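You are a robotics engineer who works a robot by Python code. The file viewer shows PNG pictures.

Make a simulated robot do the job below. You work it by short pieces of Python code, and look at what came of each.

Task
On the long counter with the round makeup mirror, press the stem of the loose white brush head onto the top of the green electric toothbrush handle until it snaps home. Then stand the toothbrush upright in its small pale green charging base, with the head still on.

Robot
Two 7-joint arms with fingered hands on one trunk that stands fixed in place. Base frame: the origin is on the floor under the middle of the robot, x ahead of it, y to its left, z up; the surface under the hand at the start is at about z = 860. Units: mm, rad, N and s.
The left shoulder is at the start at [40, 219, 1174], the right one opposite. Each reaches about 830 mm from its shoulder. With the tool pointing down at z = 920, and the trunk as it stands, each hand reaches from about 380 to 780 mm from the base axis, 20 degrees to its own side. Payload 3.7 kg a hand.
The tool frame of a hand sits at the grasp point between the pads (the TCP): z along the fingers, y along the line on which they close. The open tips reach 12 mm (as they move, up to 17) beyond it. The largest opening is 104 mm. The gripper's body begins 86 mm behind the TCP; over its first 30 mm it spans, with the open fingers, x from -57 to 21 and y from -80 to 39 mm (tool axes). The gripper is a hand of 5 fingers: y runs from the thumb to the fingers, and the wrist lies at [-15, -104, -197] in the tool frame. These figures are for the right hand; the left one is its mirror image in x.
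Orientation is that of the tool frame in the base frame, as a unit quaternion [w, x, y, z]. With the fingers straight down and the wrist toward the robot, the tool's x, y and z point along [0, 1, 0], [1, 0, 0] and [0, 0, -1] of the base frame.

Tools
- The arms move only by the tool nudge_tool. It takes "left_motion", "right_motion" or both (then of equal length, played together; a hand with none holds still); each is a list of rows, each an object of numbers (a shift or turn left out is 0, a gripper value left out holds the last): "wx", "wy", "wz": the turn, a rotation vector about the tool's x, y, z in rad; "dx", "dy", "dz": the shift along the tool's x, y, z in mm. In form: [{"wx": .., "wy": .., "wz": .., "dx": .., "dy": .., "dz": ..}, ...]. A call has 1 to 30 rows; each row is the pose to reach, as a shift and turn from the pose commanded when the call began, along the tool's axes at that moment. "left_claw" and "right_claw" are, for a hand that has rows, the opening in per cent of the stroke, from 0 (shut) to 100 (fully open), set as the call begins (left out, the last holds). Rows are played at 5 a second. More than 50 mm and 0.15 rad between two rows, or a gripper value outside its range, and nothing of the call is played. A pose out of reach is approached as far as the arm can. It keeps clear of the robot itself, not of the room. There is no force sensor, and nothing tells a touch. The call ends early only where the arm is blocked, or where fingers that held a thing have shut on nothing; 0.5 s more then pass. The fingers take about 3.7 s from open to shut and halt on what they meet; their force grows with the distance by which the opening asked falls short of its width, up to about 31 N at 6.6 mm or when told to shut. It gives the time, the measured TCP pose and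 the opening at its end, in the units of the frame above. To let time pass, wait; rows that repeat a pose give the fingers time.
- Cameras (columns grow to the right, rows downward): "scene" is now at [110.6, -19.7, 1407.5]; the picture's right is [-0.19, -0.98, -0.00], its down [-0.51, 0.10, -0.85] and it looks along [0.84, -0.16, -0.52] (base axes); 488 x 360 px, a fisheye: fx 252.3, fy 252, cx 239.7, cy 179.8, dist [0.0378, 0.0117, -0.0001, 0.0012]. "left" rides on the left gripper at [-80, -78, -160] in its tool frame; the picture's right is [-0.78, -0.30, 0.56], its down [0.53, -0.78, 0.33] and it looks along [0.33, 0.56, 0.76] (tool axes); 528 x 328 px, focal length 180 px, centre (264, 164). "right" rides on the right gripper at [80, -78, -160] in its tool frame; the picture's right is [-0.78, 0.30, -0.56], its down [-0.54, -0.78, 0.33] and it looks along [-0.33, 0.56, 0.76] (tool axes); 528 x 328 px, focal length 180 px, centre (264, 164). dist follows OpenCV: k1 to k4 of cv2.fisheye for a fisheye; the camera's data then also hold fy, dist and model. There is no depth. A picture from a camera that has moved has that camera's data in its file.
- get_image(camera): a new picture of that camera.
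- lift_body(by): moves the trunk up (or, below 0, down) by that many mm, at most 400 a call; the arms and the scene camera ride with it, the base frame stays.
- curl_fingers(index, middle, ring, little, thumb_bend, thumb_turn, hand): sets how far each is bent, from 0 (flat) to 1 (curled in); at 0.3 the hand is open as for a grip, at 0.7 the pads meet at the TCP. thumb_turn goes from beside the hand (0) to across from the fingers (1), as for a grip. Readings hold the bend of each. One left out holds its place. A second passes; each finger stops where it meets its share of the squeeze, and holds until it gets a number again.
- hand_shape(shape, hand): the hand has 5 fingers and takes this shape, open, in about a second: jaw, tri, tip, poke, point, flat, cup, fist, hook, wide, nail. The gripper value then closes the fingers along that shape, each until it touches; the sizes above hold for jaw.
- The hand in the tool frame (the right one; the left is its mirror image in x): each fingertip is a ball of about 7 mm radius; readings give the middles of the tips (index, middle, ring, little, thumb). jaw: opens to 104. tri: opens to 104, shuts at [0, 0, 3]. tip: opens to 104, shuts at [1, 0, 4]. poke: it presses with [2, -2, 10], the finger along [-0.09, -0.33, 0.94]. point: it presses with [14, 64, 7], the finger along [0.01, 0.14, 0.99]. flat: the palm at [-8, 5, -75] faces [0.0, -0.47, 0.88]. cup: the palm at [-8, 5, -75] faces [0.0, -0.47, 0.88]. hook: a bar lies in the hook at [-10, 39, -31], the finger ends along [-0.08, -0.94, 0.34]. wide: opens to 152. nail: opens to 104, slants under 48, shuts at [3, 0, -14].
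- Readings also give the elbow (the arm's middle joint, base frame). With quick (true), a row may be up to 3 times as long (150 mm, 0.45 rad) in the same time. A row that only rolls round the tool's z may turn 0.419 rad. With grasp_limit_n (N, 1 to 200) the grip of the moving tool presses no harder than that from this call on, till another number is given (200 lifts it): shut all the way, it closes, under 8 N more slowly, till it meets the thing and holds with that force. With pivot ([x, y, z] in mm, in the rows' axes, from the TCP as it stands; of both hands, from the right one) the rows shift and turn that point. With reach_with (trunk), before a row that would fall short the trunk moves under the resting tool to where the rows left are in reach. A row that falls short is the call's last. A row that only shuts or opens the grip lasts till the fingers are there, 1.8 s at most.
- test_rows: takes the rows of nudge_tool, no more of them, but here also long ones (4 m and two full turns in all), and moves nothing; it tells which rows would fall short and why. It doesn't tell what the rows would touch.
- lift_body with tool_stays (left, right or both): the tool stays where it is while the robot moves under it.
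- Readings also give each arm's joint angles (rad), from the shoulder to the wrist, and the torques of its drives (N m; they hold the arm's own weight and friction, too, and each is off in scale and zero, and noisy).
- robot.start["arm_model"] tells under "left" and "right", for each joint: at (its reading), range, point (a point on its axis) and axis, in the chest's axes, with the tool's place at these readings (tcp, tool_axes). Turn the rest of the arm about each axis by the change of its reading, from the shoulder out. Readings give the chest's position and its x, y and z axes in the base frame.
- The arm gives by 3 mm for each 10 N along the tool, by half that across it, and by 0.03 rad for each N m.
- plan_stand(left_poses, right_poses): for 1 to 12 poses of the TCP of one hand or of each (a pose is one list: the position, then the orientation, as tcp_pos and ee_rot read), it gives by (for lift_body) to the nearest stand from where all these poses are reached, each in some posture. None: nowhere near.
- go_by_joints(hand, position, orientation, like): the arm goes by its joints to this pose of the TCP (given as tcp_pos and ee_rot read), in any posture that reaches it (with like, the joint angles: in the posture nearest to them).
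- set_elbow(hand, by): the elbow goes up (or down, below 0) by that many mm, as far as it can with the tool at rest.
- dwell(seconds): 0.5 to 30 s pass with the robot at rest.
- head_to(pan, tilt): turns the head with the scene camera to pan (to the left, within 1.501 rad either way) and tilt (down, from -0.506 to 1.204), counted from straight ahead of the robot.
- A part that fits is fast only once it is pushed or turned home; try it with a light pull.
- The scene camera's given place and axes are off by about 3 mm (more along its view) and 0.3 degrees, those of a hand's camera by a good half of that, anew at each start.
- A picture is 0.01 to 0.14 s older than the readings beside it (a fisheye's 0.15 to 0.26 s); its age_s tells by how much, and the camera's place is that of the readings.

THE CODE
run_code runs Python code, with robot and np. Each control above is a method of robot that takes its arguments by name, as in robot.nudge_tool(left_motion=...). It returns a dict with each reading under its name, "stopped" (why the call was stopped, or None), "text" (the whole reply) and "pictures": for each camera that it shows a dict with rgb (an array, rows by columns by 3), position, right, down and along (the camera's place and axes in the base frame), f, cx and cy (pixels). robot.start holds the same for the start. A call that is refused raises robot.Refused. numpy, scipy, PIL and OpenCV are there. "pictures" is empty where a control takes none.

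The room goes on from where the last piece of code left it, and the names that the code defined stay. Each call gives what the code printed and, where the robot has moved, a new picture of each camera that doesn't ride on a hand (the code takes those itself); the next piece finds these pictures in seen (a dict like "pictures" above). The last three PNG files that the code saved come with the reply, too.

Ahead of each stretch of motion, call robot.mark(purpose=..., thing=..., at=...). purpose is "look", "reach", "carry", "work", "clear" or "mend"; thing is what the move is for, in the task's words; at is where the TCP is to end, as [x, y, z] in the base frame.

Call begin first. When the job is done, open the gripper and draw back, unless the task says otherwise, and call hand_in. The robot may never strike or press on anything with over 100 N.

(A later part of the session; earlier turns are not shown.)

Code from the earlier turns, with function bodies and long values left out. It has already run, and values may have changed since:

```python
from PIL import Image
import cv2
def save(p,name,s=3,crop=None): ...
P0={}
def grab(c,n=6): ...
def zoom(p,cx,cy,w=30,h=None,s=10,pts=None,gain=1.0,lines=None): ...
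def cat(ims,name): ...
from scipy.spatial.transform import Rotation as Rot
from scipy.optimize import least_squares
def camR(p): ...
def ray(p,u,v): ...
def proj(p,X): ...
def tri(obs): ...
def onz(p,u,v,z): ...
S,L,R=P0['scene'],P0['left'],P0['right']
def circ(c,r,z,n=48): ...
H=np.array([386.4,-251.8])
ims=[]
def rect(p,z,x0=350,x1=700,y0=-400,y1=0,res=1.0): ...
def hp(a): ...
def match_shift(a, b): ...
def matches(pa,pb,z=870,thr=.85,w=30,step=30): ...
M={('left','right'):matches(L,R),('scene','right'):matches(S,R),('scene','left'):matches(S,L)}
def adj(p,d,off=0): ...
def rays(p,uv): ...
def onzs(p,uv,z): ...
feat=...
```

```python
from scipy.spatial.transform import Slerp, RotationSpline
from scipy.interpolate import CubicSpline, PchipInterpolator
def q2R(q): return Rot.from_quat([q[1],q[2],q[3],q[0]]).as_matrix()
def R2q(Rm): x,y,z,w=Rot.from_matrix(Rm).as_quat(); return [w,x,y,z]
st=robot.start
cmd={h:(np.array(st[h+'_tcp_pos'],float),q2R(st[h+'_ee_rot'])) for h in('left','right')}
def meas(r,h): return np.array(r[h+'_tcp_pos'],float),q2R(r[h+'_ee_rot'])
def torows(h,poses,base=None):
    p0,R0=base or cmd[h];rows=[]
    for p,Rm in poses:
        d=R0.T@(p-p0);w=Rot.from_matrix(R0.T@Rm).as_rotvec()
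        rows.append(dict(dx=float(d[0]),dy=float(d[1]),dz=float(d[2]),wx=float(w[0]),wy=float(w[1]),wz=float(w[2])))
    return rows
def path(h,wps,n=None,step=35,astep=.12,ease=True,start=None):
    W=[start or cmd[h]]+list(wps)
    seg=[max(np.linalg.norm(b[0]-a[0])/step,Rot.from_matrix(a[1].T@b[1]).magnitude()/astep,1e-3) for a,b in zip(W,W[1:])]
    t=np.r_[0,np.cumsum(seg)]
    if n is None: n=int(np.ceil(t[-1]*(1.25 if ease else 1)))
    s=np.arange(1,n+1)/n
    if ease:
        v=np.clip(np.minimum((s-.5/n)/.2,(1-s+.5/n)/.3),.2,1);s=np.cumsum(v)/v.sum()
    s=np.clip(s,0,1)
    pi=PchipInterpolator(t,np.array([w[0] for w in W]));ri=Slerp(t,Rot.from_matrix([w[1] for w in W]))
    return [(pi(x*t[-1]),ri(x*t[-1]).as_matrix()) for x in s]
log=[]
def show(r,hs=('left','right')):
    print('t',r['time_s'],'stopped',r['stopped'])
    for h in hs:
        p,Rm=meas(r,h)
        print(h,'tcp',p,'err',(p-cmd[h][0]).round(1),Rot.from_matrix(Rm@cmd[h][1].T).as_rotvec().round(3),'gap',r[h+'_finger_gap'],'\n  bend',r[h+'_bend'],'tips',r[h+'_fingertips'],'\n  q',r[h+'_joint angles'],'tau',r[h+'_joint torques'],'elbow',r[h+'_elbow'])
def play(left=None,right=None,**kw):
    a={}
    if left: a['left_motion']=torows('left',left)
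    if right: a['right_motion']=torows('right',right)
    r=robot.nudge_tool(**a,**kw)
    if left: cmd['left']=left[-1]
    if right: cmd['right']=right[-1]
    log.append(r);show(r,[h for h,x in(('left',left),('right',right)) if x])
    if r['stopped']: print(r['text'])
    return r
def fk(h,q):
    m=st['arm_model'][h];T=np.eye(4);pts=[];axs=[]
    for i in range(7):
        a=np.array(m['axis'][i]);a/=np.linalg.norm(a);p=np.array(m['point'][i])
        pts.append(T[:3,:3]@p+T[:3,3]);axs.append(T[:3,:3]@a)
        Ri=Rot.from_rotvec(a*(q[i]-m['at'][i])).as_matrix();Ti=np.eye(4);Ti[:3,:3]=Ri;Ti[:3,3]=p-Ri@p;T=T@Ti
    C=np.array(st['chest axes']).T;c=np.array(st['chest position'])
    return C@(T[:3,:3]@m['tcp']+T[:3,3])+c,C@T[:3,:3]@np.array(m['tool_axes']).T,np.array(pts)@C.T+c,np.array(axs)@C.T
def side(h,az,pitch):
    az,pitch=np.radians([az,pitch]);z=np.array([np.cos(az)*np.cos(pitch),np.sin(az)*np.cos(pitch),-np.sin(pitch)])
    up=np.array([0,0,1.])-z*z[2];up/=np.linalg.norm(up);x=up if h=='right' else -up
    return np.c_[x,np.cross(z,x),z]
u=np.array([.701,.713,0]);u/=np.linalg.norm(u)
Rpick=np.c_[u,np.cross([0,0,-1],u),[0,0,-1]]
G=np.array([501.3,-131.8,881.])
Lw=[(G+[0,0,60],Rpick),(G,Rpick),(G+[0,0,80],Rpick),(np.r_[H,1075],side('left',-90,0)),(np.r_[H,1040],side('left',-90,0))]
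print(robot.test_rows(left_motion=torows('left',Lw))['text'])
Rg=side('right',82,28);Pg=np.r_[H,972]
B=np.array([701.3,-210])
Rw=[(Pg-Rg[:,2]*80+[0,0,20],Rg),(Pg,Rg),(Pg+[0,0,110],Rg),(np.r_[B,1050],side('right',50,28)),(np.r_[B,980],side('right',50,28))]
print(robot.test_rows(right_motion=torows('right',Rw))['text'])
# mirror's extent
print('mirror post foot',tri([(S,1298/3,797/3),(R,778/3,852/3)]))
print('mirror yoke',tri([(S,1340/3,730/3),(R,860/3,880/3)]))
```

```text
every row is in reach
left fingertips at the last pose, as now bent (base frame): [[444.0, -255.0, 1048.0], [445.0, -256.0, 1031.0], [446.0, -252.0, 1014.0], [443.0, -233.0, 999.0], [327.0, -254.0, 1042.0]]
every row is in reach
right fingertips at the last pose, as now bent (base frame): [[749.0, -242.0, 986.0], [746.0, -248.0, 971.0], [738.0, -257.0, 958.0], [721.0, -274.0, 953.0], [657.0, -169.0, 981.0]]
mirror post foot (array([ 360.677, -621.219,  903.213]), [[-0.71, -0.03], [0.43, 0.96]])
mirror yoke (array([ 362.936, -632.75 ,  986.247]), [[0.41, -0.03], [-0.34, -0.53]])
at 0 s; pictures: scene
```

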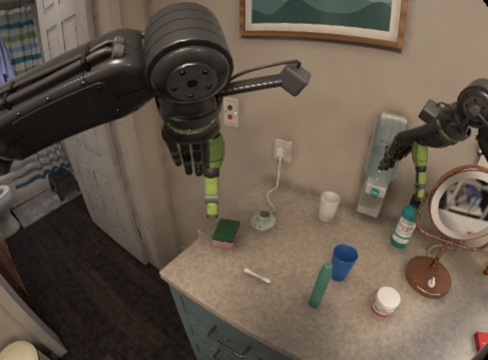

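```python
robot.mark(purpose='reach',thing='loose white brush head',at=G.tolist())
r=robot.hand_shape(shape='tri',hand='left');show(r,['left'])
r=play(left=path('left',[(G+[-8,10,130],Rpick),(G+[0,0,35],Rpick)]),left_claw=26)
r1=r
P1={c:grab(c) for c in['scene','left','right']}
save(P1['left'],'a.png',3)
c=proj(P1['right'],G+[0,0,30])[0];c2=proj(P1['scene'],G+[0,0,30])[0]
cat([zoom(P1['right'],*c,50,s=8),zoom(P1['scene'],*c2,50,s=8)],'b.png')
```

```text
t 0.9 stopped None
left tcp [ 425.6  -31.1 1198.5] err [ 0.1  0.  -0.1] [0.    0.    0.001] gap 102.2 
  bend [0.31, 0.3, 0.92, 0.92, 0.3, 0.97] tips [[-8.5, 57.9, 2.6], [8.0, 58.7, 4.6], [25.4, -7.9, -50.2], [36.1, -9.7, -55.5], [0.1, -59.1, 2.3]] 
  q [2.07, 0.223, -1.368, 1.724, 1.454, -1.759, 1.478] tau [12.24, 1.32, 5.66, -3.06, -0.81, 0.17, 0.02] elbow [312.8, 271.2, 1329.4]
t 4.3 stopped None
left tcp [ 502.  -133.3  917. ] err [ 0.7 -1.5  1. ] [-0.003  0.001 -0.002] gap 26.7 
  bend [0.6, 0.6, 0.95, 0.96, 0.59, 1.0] tips [[-8.7, 20.0, 3.7], [8.5, 19.5, 4.1], [24.9, -7.3, -54.8], [34.9, -8.1, -62.5], [-0.2, -21.3, 3.1]] 
  q [1.489, 0.115, -1.649, 1.473, 1.077, -0.953, 0.742] tau [15.71, 0.51, 7.35, 0.6, -0.51, 0.63, 0.07] elbow [356.5, 235.8, 1144.6]
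at 4 s; pictures: scene, a.png, b.png
```

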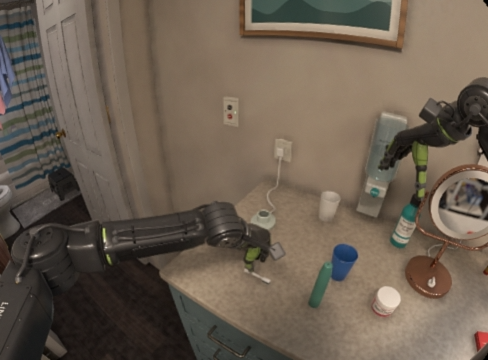

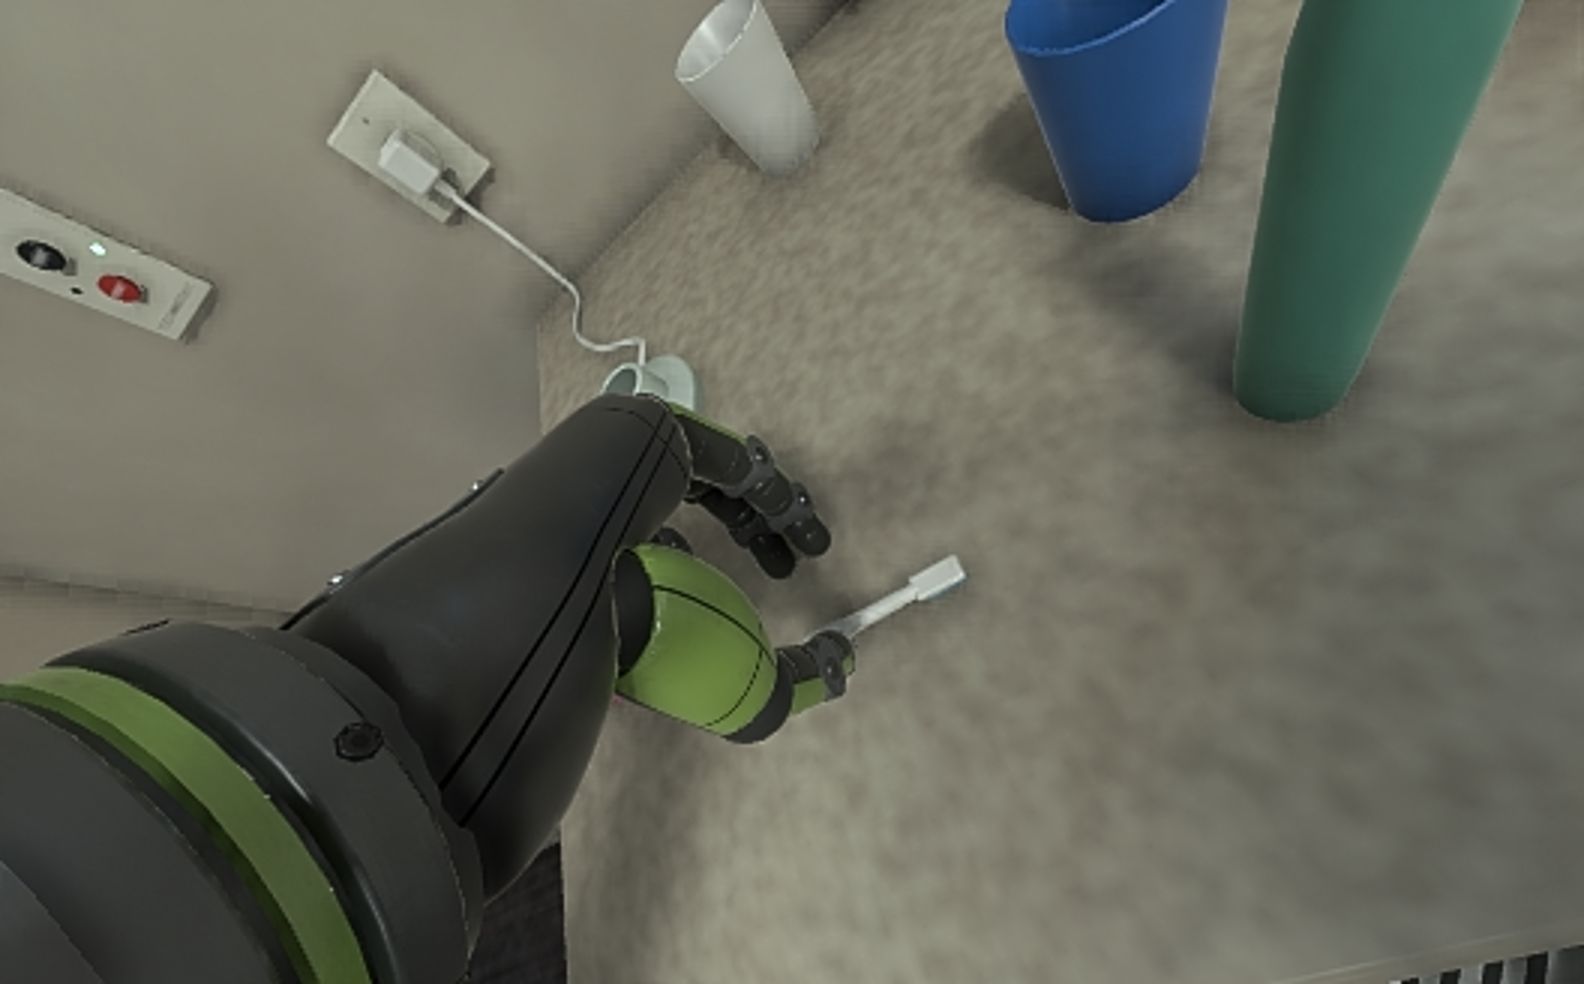

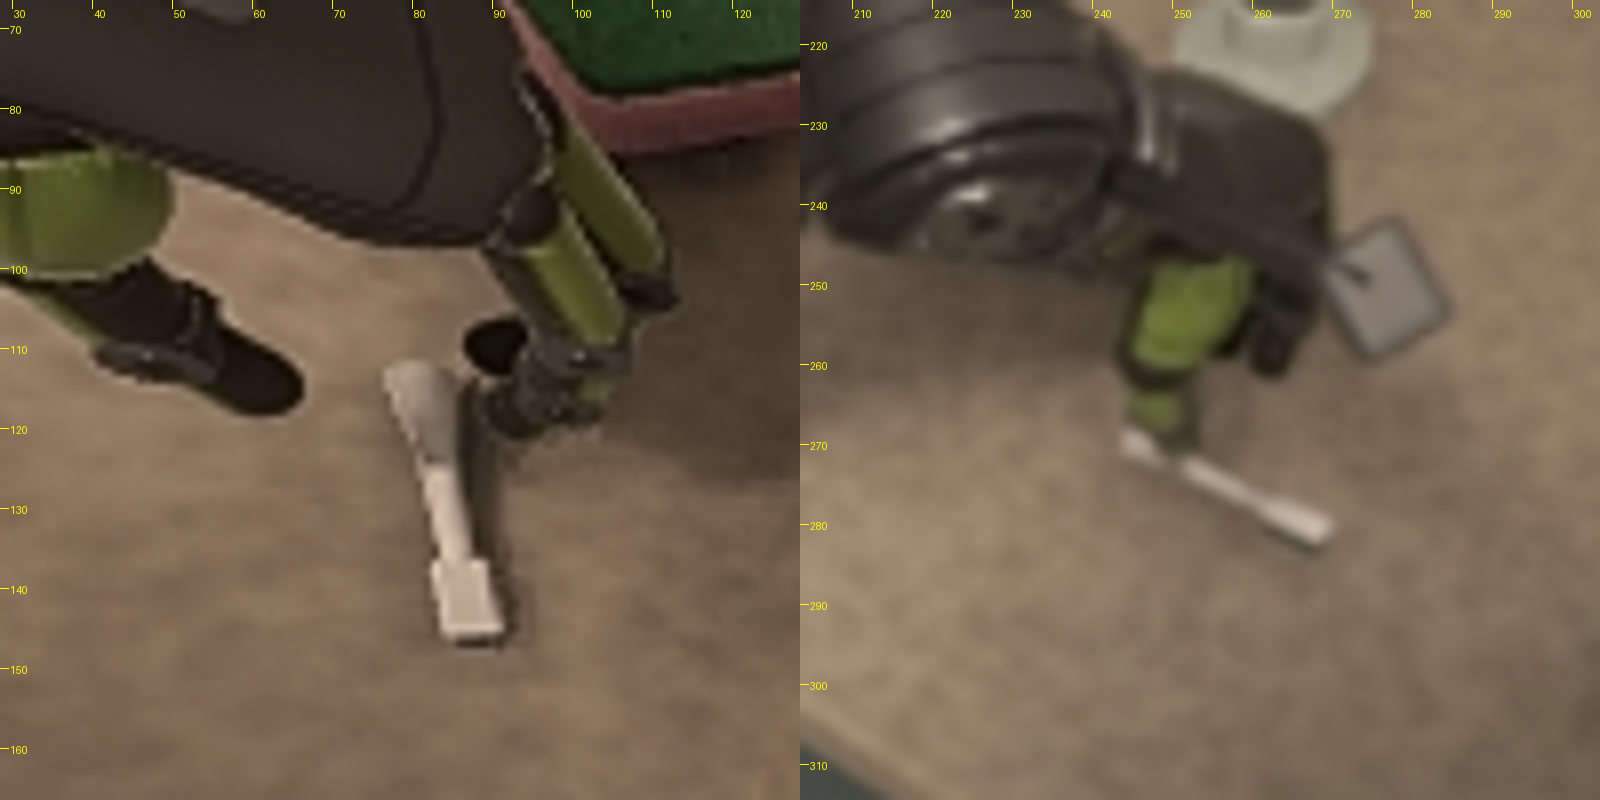

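```python
L1=P1['left']
def sphere(p,c,rad,n=32):
    d=c-p['position'];D=np.linalg.norm(d);d/=D;a=np.cross(d,[0.1,0.2,1]);a/=np.linalg.norm(a);b=np.cross(d,a)
    t=np.linspace(0,2*np.pi,n)[:,None];return proj(p,c+rad*(a*np.cos(t)+b*np.sin(t)))
def tips(r,h):
    p,Rm=meas(r,h);return p+np.array(r[h+'_fingertips'])@Rm.T
rr=robot.get_image(camera='left');print(rr['text'])
T=tips(r1,'left')
cat([zoom(L1,288,198,42,32,s=20,gain=1.5,lines=[sphere(L1,T[i],7) for i in(0,1,4)])],'a.png')
cat([zoom(P1['right'],80,125,30,s=14,gain=1.5,lines=[sphere(P1['right'],T[i],7) for i in(0,1,4)]),zoom(L,365,178,21,s=20)],'b.png')
V={'S0':(S,'scene'),'L0':(L,'left'),'R0':(R,'right'),'L1':(L1,'left')}
MM={('L0','R0'):M[('left','right')],('S0','R0'):M[('scene','right')],('S0','L0'):M[('scene','left')],('L1','L0'):matches(L1,L),('L1','R0'):matches(L1,R)}
print({k:len(v) for k,v in MM.items()})
FE=[dict(S0=f['scene'],L0=f['left'],R0=f['right']) for f in feat]
ci={'scene':0,'left':1,'right':2}
def BA(oh=0,os_=0,extra=None,sp=.4,sa=.0012):
    names=list(V)
    def cams(x): return {n:adj(V[n][0],x[6*ci[V[n][1]]:][:6]+x[19+6*i:][:6],os_ if V[n][1]=='scene' else oh) for i,n in enumerate(names)}
    sg=np.r_[2,2,3,[.003]*3,[1.1]*3,[.002]*3,[1.1]*3,[.002]*3,1e6,([sp]*3+[sa]*3)*len(names)]
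    def res(x):
        C=cams(x);r=[]
        for (a,b),m in MM.items():
            if not m: continue
            X=onzs(C[a],[q[0] for q in m],869+x[18]);r+=list(((proj(C[b],X)-[q[1] for q in m])/.2).ravel())
        for f in FE:
            X=tri([(C[c],*f[c]) for c in f])[0]
            for c in f:r+=list((proj(C[c],X)[0]-f[c])/.3)
        if extra: r+=list(extra(C))
        return np.r_[r,x/sg]
    s=least_squares(res,np.zeros(len(sg)),loss='soft_l1',x_scale=np.minimum(sg,2))
    print(oh,os_,'cost',s.cost,s.x[:19],'sd z',np.sqrt(np.linalg.inv(s.jac.T@s.jac)[18,18]))
    return cams(s.x),s.x
for oh in(0,-.5):
    C,x=BA(oh)
    print([tri([(C[c],*f[c]) for c in f])[0] for f in FE])
```

```text
taken
{('L0', 'R0'): 75, ('S0', 'R0'): 84, ('S0', 'L0'): 86, ('L1', 'L0'): 25, ('L1', 'R0'): 10}
0 0 cost 37.22478006102284 [-0.931  0.469 -1.708 -0.001 -0.     0.003 -3.543  0.57  -0.074 -0.001
 -0.     0.     1.394  0.94   1.667 -0.001 -0.001 -0.    -7.584] sd z 1.4289722473658106
[array([ 387.423, -252.448, 1011.87 ]), array([ 708.156, -209.252,  900.373]), array([ 689.444, -177.483,  875.695])]
-0.5 0 cost 37.80188854159694 [-1.775  1.147 -0.584 -0.001  0.002  0.001 -3.727 -0.042 -0.155  0.001
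 -0.    -0.001  0.548  0.083  2.197 -0.001 -0.    -0.002 -7.815] sd z 1.4175761987236986
[array([ 387.56 , -252.914, 1011.771]), array([ 707.702, -210.254,  900.122]), array([ 688.953, -178.543,  875.428])]
at 4 s; pictures: a.png, b.png
```

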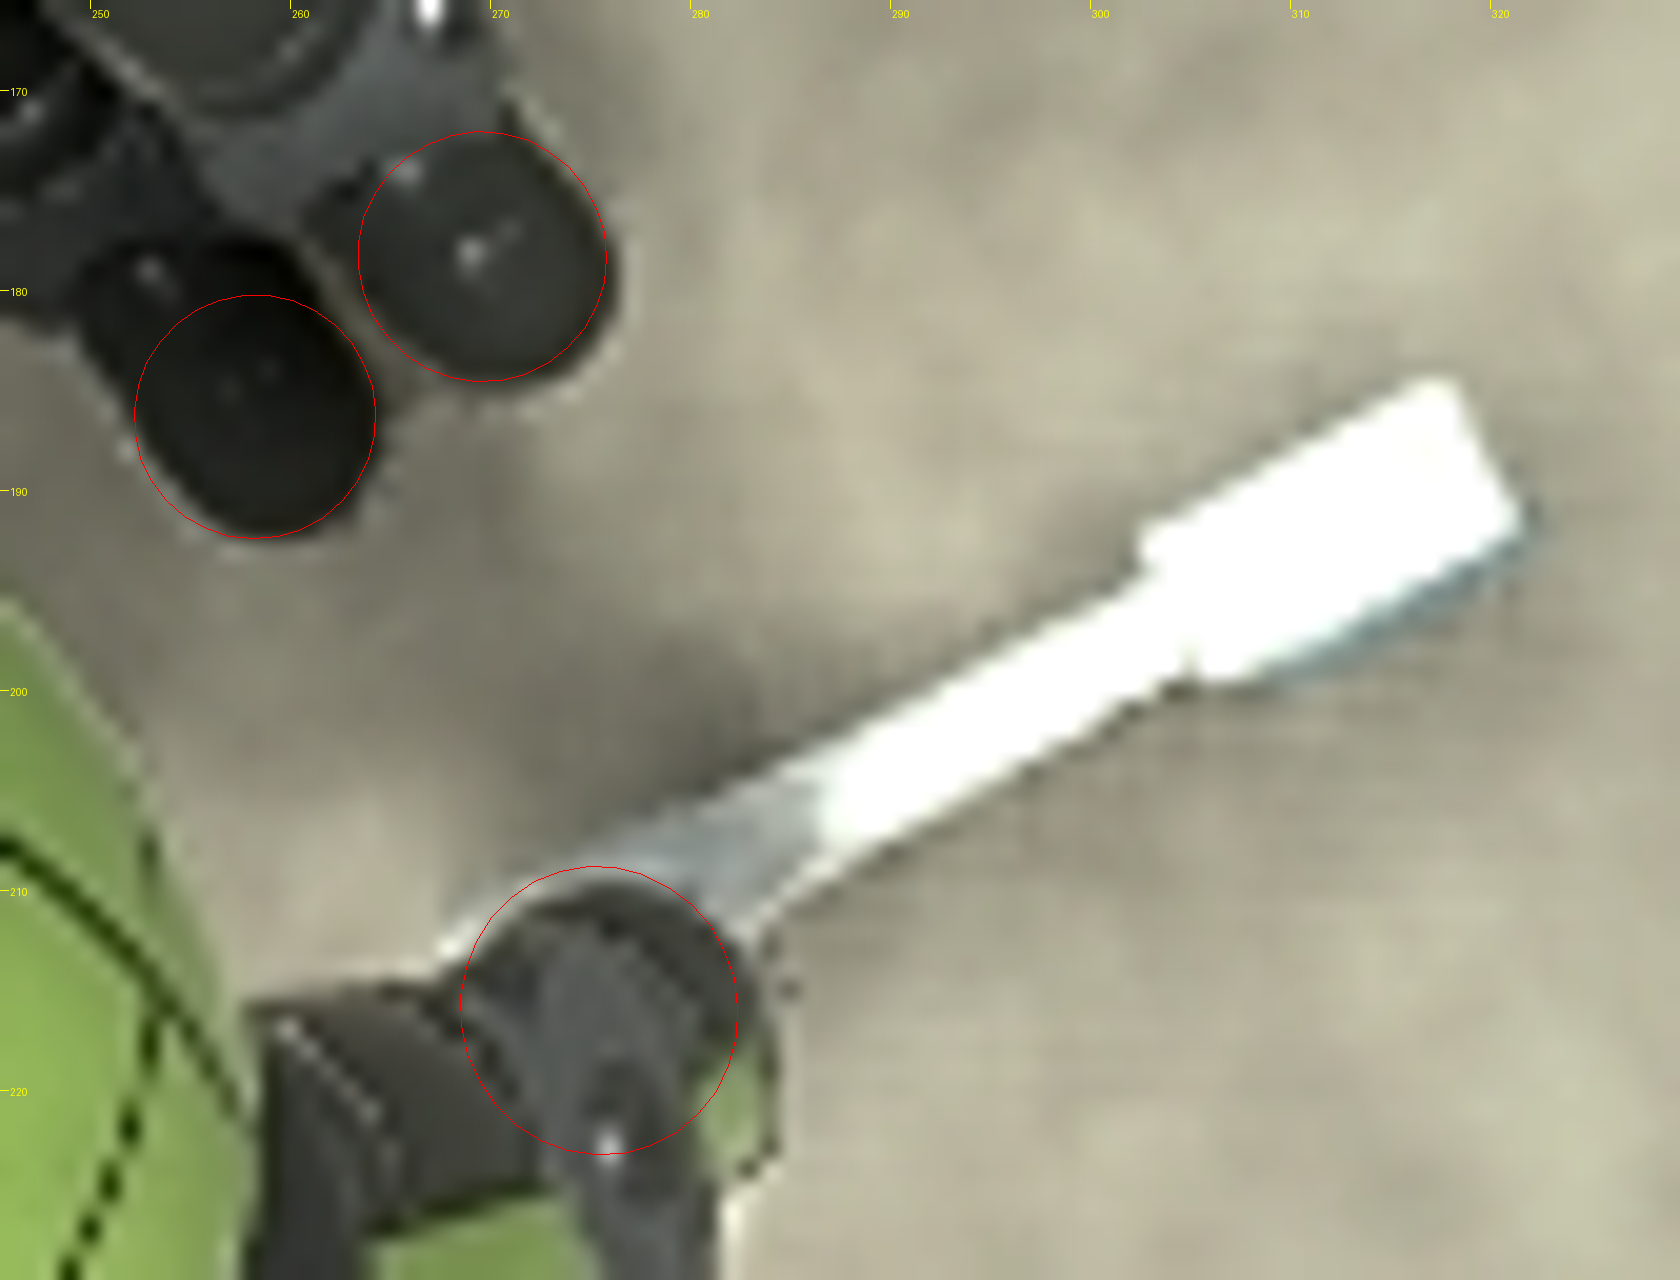

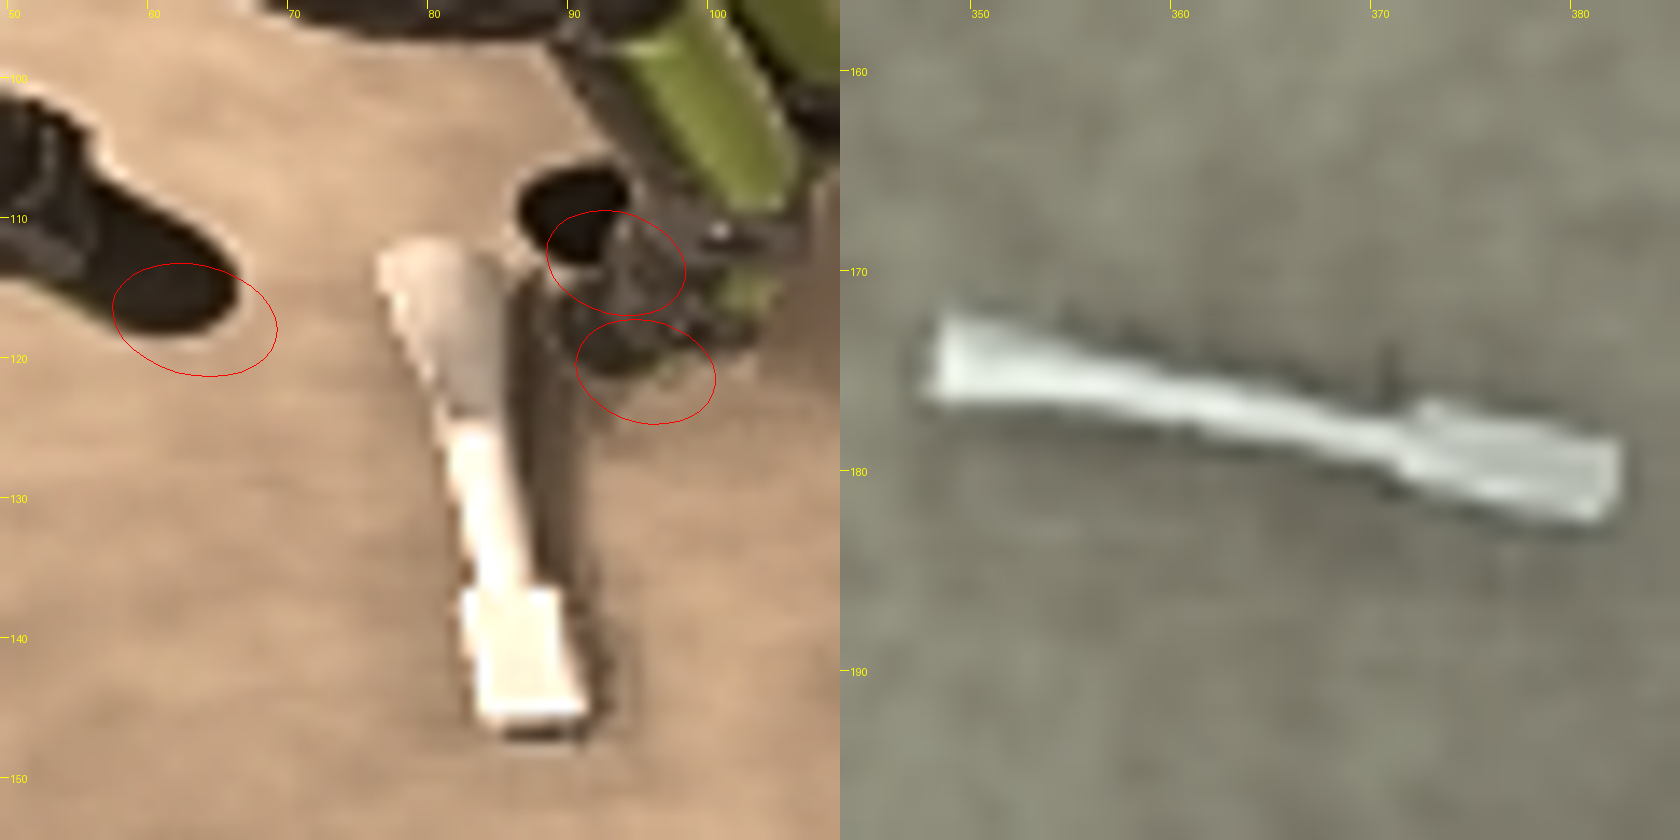

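```python
R1=P1['right'];S1=P1['scene']
print(R1['position']-R['position'],R1['along']-R['along'],S1['position']-S['position'],S1['along']-S['along'],r1['chest position'],r1['chest axes'])
cat([zoom(L1,310,192,15,s=20),zoom(L,376,179,10,s=30),zoom(R,86,141,10,s=30)],'a.png')
cat([zoom(R1,80,115,30,15,s=20,gain=2.2),zoom(S1,255,265,15,s=20,gain=1.6,lines=[sphere(S1,T[i],7) for i in(0,1,4)])],'b.png')
for h in('left','right'):
    p,Rm,_,_=fk(h,r1[h+'_joint angles']);print(h,p-r1[h+'_tcp_pos'],Rot.from_matrix(Rm@meas(r1,h)[1].T).as_rotvec())
    p,Rm,_,_=fk(h,st[h+'_joint angles']);print(h,p-st[h+'_tcp_pos'],Rot.from_matrix(Rm@meas(st,h)[1].T).as_rotvec())
m=matches(R,R1,861);print(len(m),np.mean([b-a for a,b in m],0))
m=matches(S,S1,861);print(len(m),np.mean([b-a for a,b in m],0))
```

```text
[-0.1 -0.3  0.3] [-0.001  0.001 -0.001] [ 0.6 -0.4 -1.2] [-0. -0. -0.] [2.9, -2.4, 1173.2] [[1.0, 0.0, -0.0021], [0.0, 1.0, 0.0023], [0.0021, -0.0023, 1.0]]
left [-2.655  2.666  3.954] [-0.004 -0.002  0.001]
left [-2.377  1.13   2.998] [-0.001 -0.005 -0.001]
right [-1.833  3.676  3.7  ] [-0.003 -0.001  0.002]
right [-1.779  2.864  3.16 ] [-0.003 -0.006  0.002]
103 [ 0.214 -0.175]
156 [-0.004 -0.216]
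at 4 s; pictures: a.png, b.png
```

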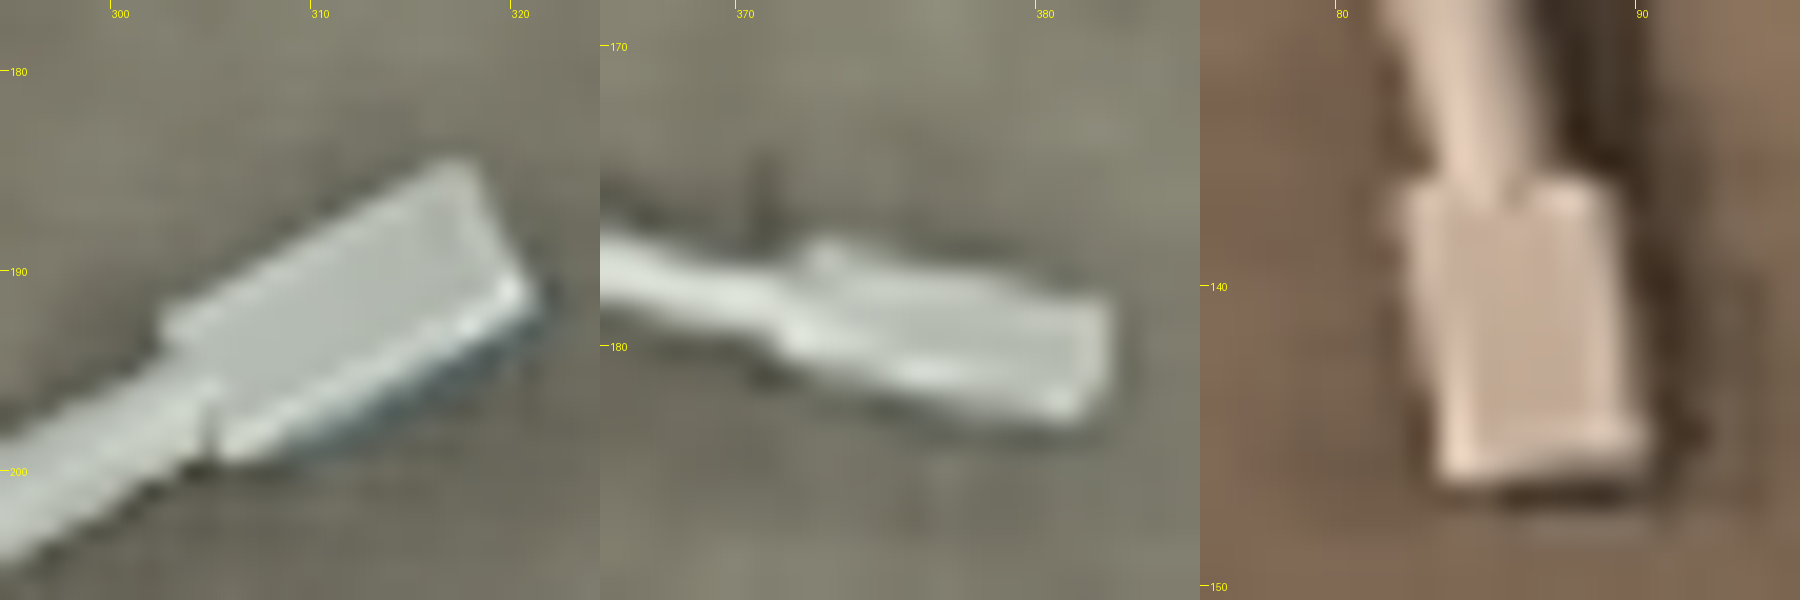

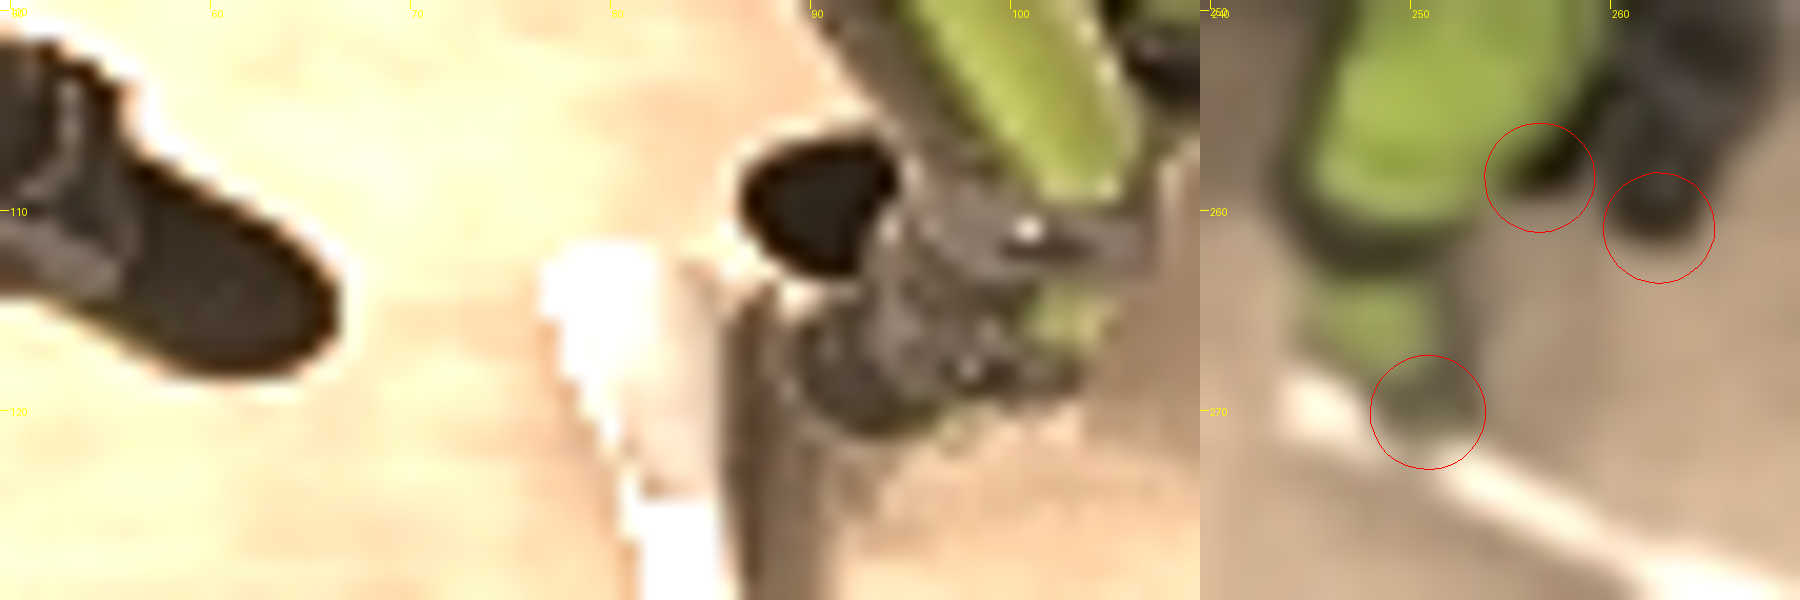

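```python
V={'S0':(S,'scene'),'L0':(L,'left'),'R0':(R,'right'),'L1':(L1,'left'),'R1':(R1,'right'),'S1':(S1,'scene')}
C,x=BA(0)
MM={('L0','R0'):matches(C['L0'],C['R0'],861.5),('S0','R0'):matches(C['S0'],C['R0'],861.5),('S0','L0'):matches(C['S0'],C['L0'],861.5),('L1','L0'):matches(C['L1'],C['L0'],861.5),('L1','R0'):matches(C['L1'],C['R0'],861.5),('R0','R1'):matches(R,R1,861,step=50),('S0','S1'):matches(S,S1,861,step=50)}
print({k:len(v) for k,v in MM.items()})
FE=FE[:3]+[dict(L1=(311.6,192.0),L0=(376.9,179.4),R0=(86.2,141.4))]
obs={'L1':proj(L1,T[[0,1,4]])+[[.6,.4],[.2,.1],[.5,.6]],'R1':proj(R1,T[[0,1,4]])+[[-1.9,-3.4],[-2.1,-3.3],[-2.7,-3.0]],'S1':proj(S1,T[[0,1,4]])+[-.3,-1.5]}
def tolocal(Cn,raw,X):  # a true point -> where the raw camera data would put it
    return raw['position']+((X-Cn['position'])@camR(Cn))@camR(raw).T
def totrue(Cn,raw,X): return Cn['position']+((X-raw['position'])@camR(raw))@camR(Cn).T
def BA(oh=0,os_=0,extra=None,sp=2.5,sa=.005,zs=3):
    names=list(V)
    def cams(x): return {n:adj(V[n][0],x[6*ci[V[n][1]]:][:6]+x[19+6*i:][:6],os_ if V[n][1]=='scene' else oh) for i,n in enumerate(names)}
    def hands(x): return {n:adj(V[n][0],x[19+6*i:][:6]) for i,n in enumerate(names)}
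    sg=np.r_[2,2,3,[.003]*3,[1.1]*3,[.002]*3,[1.1]*3,[.002]*3,zs,np.concatenate([[.7]*3+[.001]*3 if V[n][1]=='scene' else [sp]*3+[sa]*3 for n in names])]
    def res(x):
        C=cams(x);r=[]
        for (a,b),m in MM.items():
            if not m: continue
            X=onzs(C[a],[q[0] for q in m],860+x[18]);r+=list(((proj(C[b],X)-[q[1] for q in m])/.2).ravel())
        for f in FE:
            X=tri([(C[c],*f[c]) for c in f])[0]
            for c in f:r+=list((proj(C[c],X)[0]-f[c])/.3)
        if extra: r+=list(extra(C,hands(x)))
        return np.r_[r,x/sg]
    s=least_squares(res,np.zeros(len(sg)),loss='soft_l1',x_scale=np.minimum(sg,2))
    print(oh,os_,'cost',s.cost,s.x[:19],'sd z',np.sqrt(np.linalg.inv(s.jac.T@s.jac)[18,18]))
    return cams(s.x),hands(s.x),s.x
def ex(C,Hd):
    X=totrue(Hd['L1'],L1,T[[0,1,4]])
    return np.concatenate([((proj(C[n],X)-obs[n])/.4).ravel() for n in obs])
for oh in (-.5,0):
    C,Hd,x=BA(oh,extra=ex);zc=860+x[18]
    print(ex(C,Hd)*.4)
    for n in V: print(n,Hd[n]['position']-V[n][0]['position'],Rot.from_matrix(camR(Hd[n])@camR(V[n][0]).T).as_rotvec())
    X=np.array([tri([(C[c],*f[c]) for c in f])[0] for f in FE]);print(X)
    Ps=tri([(C['S0'],244,269),(C['L0'],348.2,174.2),(C['R0'],80.6,114.3)]);Pt=tri([(C['S0'],269.3,281.3),(C['L0'],382.2,180.5),(C['R0'],87,146),(C['L1'],319.8,188.3)])
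    Pn=tri([(C['L0'],371.6,178.4),(C['R0'],85.3,136.6),(C['L1'],303.8,195.8)])
    print(Ps,Pt,Pn)
    print('in left readings',tolocal(Hd['L1'],L1,np.array([Ps[0],Pn[0],X[3],Pt[0],np.r_[G[:2],zc]])))
```

```text
0 0 cost 37.22478006492861 [-0.931  0.468 -1.708 -0.001 -0.     0.003 -3.543  0.57  -0.074 -0.001
 -0.     0.     1.395  0.94   1.667 -0.001 -0.001 -0.    -7.584] sd z 1.4289592907392432
{('L0', 'R0'): 81, ('S0', 'R0'): 89, ('S0', 'L0'): 94, ('L1', 'L0'): 68, ('L1', 'R0'): 57, ('R0', 'R1'): 39, ('S0', 'S1'): 56}
-0.5 0 cost 43.78400652424236 [-0.689  1.53  -0.617 -0.001  0.002  0.    -1.081 -0.827  0.434  0.001
 -0.    -0.     0.323  0.243  0.709 -0.    -0.    -0.001  1.055] sd z 1.8134519682934649
[-0.122 -0.037  0.225  0.257  0.098 -0.051 -0.125  0.372  0.081  0.199
  0.197 -0.303 -0.052 -0.293 -0.057 -0.274 -0.039 -0.323]
S0 [ 0.014  0.084 -0.052] [-0.  0. -0.]
L0 [-0.843  1.726  1.083] [-0.    -0.     0.001]
R0 [ 0.91  -1.603 -1.193] [-0.001  0.002  0.002]
L1 [1.007 0.368 1.905] [-0.     0.001  0.   ]
R1 [ 0.768 -1.69  -1.272] [-0.001  0.002  0.002]
S1 [-0.104  0.015 -0.059] [ 0.  0. -0.]
[[ 387.012 -253.858 1011.552]
 [ 706.815 -211.097  899.962]
 [ 688.042 -179.427  875.291]
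 [ 479.177 -157.17   869.87 ]]
(array([ 525.308, -110.767,  866.484]), [[0.36, 0.58], [0.09, -0.02], [0.01, -0.97]]) (array([ 471.413, -164.362,  870.225]), [[0.05, 0.05], [-0.2, 0.14], [-0.08, 0.13], [-0.35, -0.45]]) (array([ 486.997, -149.6  ,  869.716]), [[0.12, 0.0], [0.09, -0.14], [0.11, 0.19]])
in left readings [[ 524.412 -111.175  864.645]
 [ 486.086 -149.991  867.855]
 [ 478.263 -157.558  868.004]
 [ 470.495 -164.746  868.354]
 [ 500.399 -132.197  859.202]]
0 0 cost 48.322556822244294 [-0.248  1.021 -0.772 -0.002 -0.     0.003 -0.608 -0.363  0.521 -0.
  0.     0.     0.363  0.405  0.692 -0.    -0.    -0.     1.483] sd z 1.852780776436479
[-0.105 -0.053  0.252  0.258  0.078 -0.106 -0.124  0.385  0.068  0.221
  0.141 -0.307 -0.083 -0.234 -0.086 -0.205 -0.075 -0.265]
S0 [ 0.009  0.024 -0.016] [ 0.  0. -0.]
L0 [-0.4    2.169  0.497] [0.001 0.001 0.001]
R0 [ 0.575 -1.949 -1.235] [0.    0.002 0.   ]
L1 [1.499 1.378 2.233] [0.001 0.002 0.001]
R1 [ 0.433 -1.942 -1.315] [0.    0.002 0.   ]
S1 [-0.095  0.023 -0.059] [ 0. -0. -0.]
[[ 387.021 -252.835 1011.549]
 [ 706.771 -209.675  900.296]
 [ 688.073 -177.991  875.703]
 [ 479.325 -155.819  870.199]]
(array([ 525.542, -109.45 ,  866.88 ]), [[0.36, 0.58], [0.09, -0.02], [0.01, -0.97]]) (array([ 471.539, -163.012,  870.609]), [[0.05, 0.06], [-0.2, 0.14], [-0.1, 0.14], [-0.39, -0.48]]) (array([ 487.156, -148.257,  870.045]), [[0.12, 0.01], [0.09, -0.12], [0.07, 0.17]])
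in left readings [[ 524.543 -111.185  864.924]
 [ 486.131 -149.967  868.052]
 [ 478.296 -157.524  868.197]
 [ 470.505 -164.713  868.6  ]
 [ 500.303 -133.53   859.5  ]]
at 4 s; pictures: none, as the robot has not moved
```

```python
G=np.array([503.6,-132.8,870.8]);errL=meas(r1,'left')[0]-cmd['left'][0]
robot.mark(purpose='reach',thing='loose white brush head',at=G.tolist())
p0=cmd['left'][0];pe=G-errL
r=play(left=[(p0+(pe-p0)*s,Rpick) for s in(.15,.42,.68,.85,.95,1.0)],left_claw=18)
r2=r
P2={c:grab(c) for c in['left','right']}
T2=tips(r2,'left')
cat([zoom(P2['left'],288,198,50,40,s=10,gain=1.3,lines=[sphere(P2['left'],T2[i],7) for i in(0,1,4)]),zoom(P2['right'],84,128,28,s=14,gain=1.3)],'a.png')
```

```text
t 5.8 stopped None
left tcp [ 503.2 -131.6  872.1] err [ 0.3 -0.3  2.3] [-0.003  0.001 -0.002] gap 18.3 
  bend [0.63, 0.63, 0.95, 0.96, 0.63, 1.0] tips [[-8.3, 16.1, 4.2], [9.0, 15.3, 3.9], [24.9, -7.3, -54.8], [36.7, -7.6, -62.2], [-0.1, -16.8, 3.6]] 
  q [1.415, 0.105, -1.703, 1.429, 1.002, -0.88, 0.759] tau [15.6, -0.77, 6.37, 0.37, -0.47, 0.62, 0.07] elbow [351.3, 234.3, 1121.2]
at 6 s; pictures: scene, a.png
```

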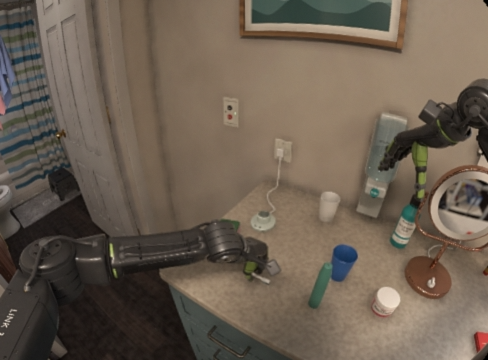

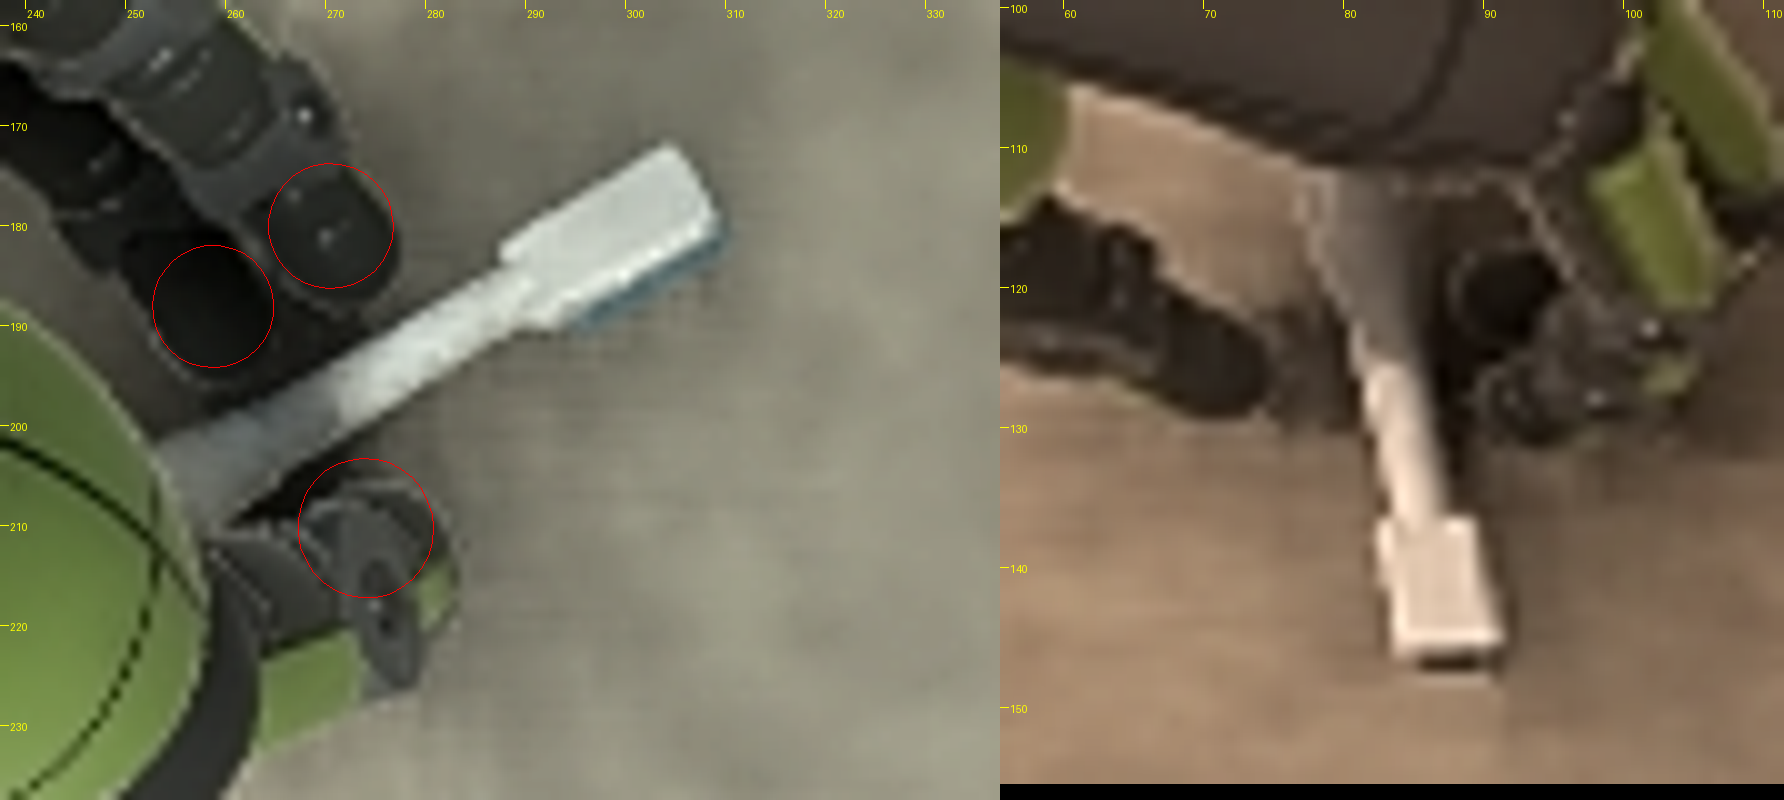

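```python
L2=P2['left'];R2=P2['right']
camT={}
for h,p in(('left',L1),('right',R1)):
    pp,Rm=meas(r1,h);camT[h]=(Rm.T@(p['position']-pp),Rm.T@camR(p))
print(camT)
def toolfromcam(p,h):
    Rm=camR(p)@camT[h][1].T;return p['position']-Rm@camT[h][0],Rm
print(toolfromcam(L2,'left')[0])
V['L2']=(L2,'left')
MM[('L2','L1')]=matches(L2,L1,860);MM[('L2','R0')]=matches(L2,C['R0'],861);print(len(MM[('L2','L1')]),len(MM[('L2','R0')]))
FE[3]['L2']=(297.9,180.8)
C,Hd,x=BA(0,extra=ex);zc=860+x[18]
for n in V: print(n,Hd[n]['position']-V[n][0]['position'],Rot.from_matrix(camR(Hd[n])@camR(V[n][0]).T).as_rotvec())
X=np.array([tri([(C[c],*f[c]) for c in f])[0] for f in FE]);print(X)
Ps=tri([(C['S0'],244,269),(C['L0'],348.2,174.2),(C['R0'],80.6,114.0)]);Pt=tri([(C['S0'],269.3,281.3),(C['L0'],382.2,180.5),(C['R0'],87,146),(C['L1'],319.8,188.3)])
Y=tolocal(Hd['L2'],L2,np.array([Ps[0],X[3],Pt[0],np.r_[G[:2],zc]]));pp,Rm=toolfromcam(L2,'left')
print('in tool',(Y-pp)@Rm)
```

```text
{'left': (array([ -80.07 ,  -78.296, -158.775]), array([[-0.776,  0.535,  0.335],
       [-0.295, -0.776,  0.557],
       [ 0.558,  0.334,  0.76 ]])), 'right': (array([  81.557,  -76.657, -161.454]), array([[-0.776, -0.534, -0.335],
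       [ 0.295, -0.778,  0.555],
       [-0.557,  0.332,  0.761]]))}
[ 502.085 -130.103  872.609]
52 43
0 0 cost 56.73882202550352 [-0.115  1.455 -1.121 -0.002 -0.     0.003 -0.649 -0.354  0.495 -0.
  0.001  0.     0.313  0.521  0.674 -0.    -0.    -0.     1.188] sd z 1.6048955409710373
S0 [-0.011  0.018 -0.027] [ 0.  0. -0.]
L0 [-0.884  2.113  0.24 ] [0.001 0.001 0.001]
R0 [ 0.246 -1.999 -1.377] [0.    0.002 0.001]
L1 [0.947 1.294 1.943] [0.001 0.002 0.001]
R1 [ 0.113 -1.988 -1.453] [0.    0.002 0.001]
S1 [-0.109  0.02  -0.068] [ 0.  0. -0.]
L2 [1.833 0.337 1.137] [-0.001 -0.    -0.001]
[[ 386.504 -252.894 1011.275]
 [ 706.259 -209.698  899.993]
 [ 687.553 -178.014  875.398]
 [ 478.723 -155.927  869.997]]
in tool [[ 29.469   0.695   6.799]
 [-36.197   0.267   3.878]
 [-46.694  -0.243   3.592]
 [ -2.241   1.806  12.576]]
at 6 s; pictures: none, as the robot has not moved
```

```python
camT={'left':(np.array([-80,-78,-160.]),None),'right':(np.array([80,-78,-160.]),None)}
def orth(A): u_,_,vt=np.linalg.svd(A);return u_@vt
camT['left']=(camT['left'][0],orth(np.array([[-0.776,0.5345,0.335],[-0.295,-0.777,0.556],[0.5575,0.333,0.7605]])))
camT['right']=(camT['right'][0],orth(np.array([[-0.776,-0.5345,-0.335],[0.295,-0.777,0.556],[-0.5575,0.333,0.7605]])))
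p0=cmd['left'][0]+[0,0,-1.0]
r=play(left=[(p0,Rpick)]*5,left_claw=0,grasp_limit_n=8)
r3=r
P3={c:grab(c) for c in['left','right']}
def tipsc(p,r,h):
    pp,Rm=toolfromcam(p,h);return pp+np.array(r[h+'_fingertips'])@Rm.T
T3=tipsc(P3['left'],r3,'left');print(toolfromcam(P3['left'],'left')[0])
cat([zoom(P3['left'],288,198,50,40,s=10,gain=1.3,lines=[sphere(P3['left'],T3[i],7) for i in(0,1,4)]),zoom(P3['right'],84,128,28,s=14,gain=1.3)],'a.png')
```

```text
t 7.7 stopped None
left tcp [ 503.2 -131.5  872.2] err [ 0.3 -0.2  3.4] [-0.003  0.001 -0.002] gap 6.3 
  bend [0.66, 0.67, 1.0, 1.0, 0.68, 1.0] tips [[-8.0, 11.2, 4.7], [8.6, 12.6, 3.9], [24.4, -6.7, -63.9], [37.4, -7.3, -69.4], [0.2, -11.8, 3.1]] 
  q [1.415, 0.105, -1.703, 1.428, 1.002, -0.88, 0.757] tau [14.61, -0.14, 5.65, 0.33, -0.39, 0.48, 0.02] elbow [352.3, 233.1, 1122.5]
[ 502.011 -130.149  871.617]
at 8 s; pictures: scene, a.png
```

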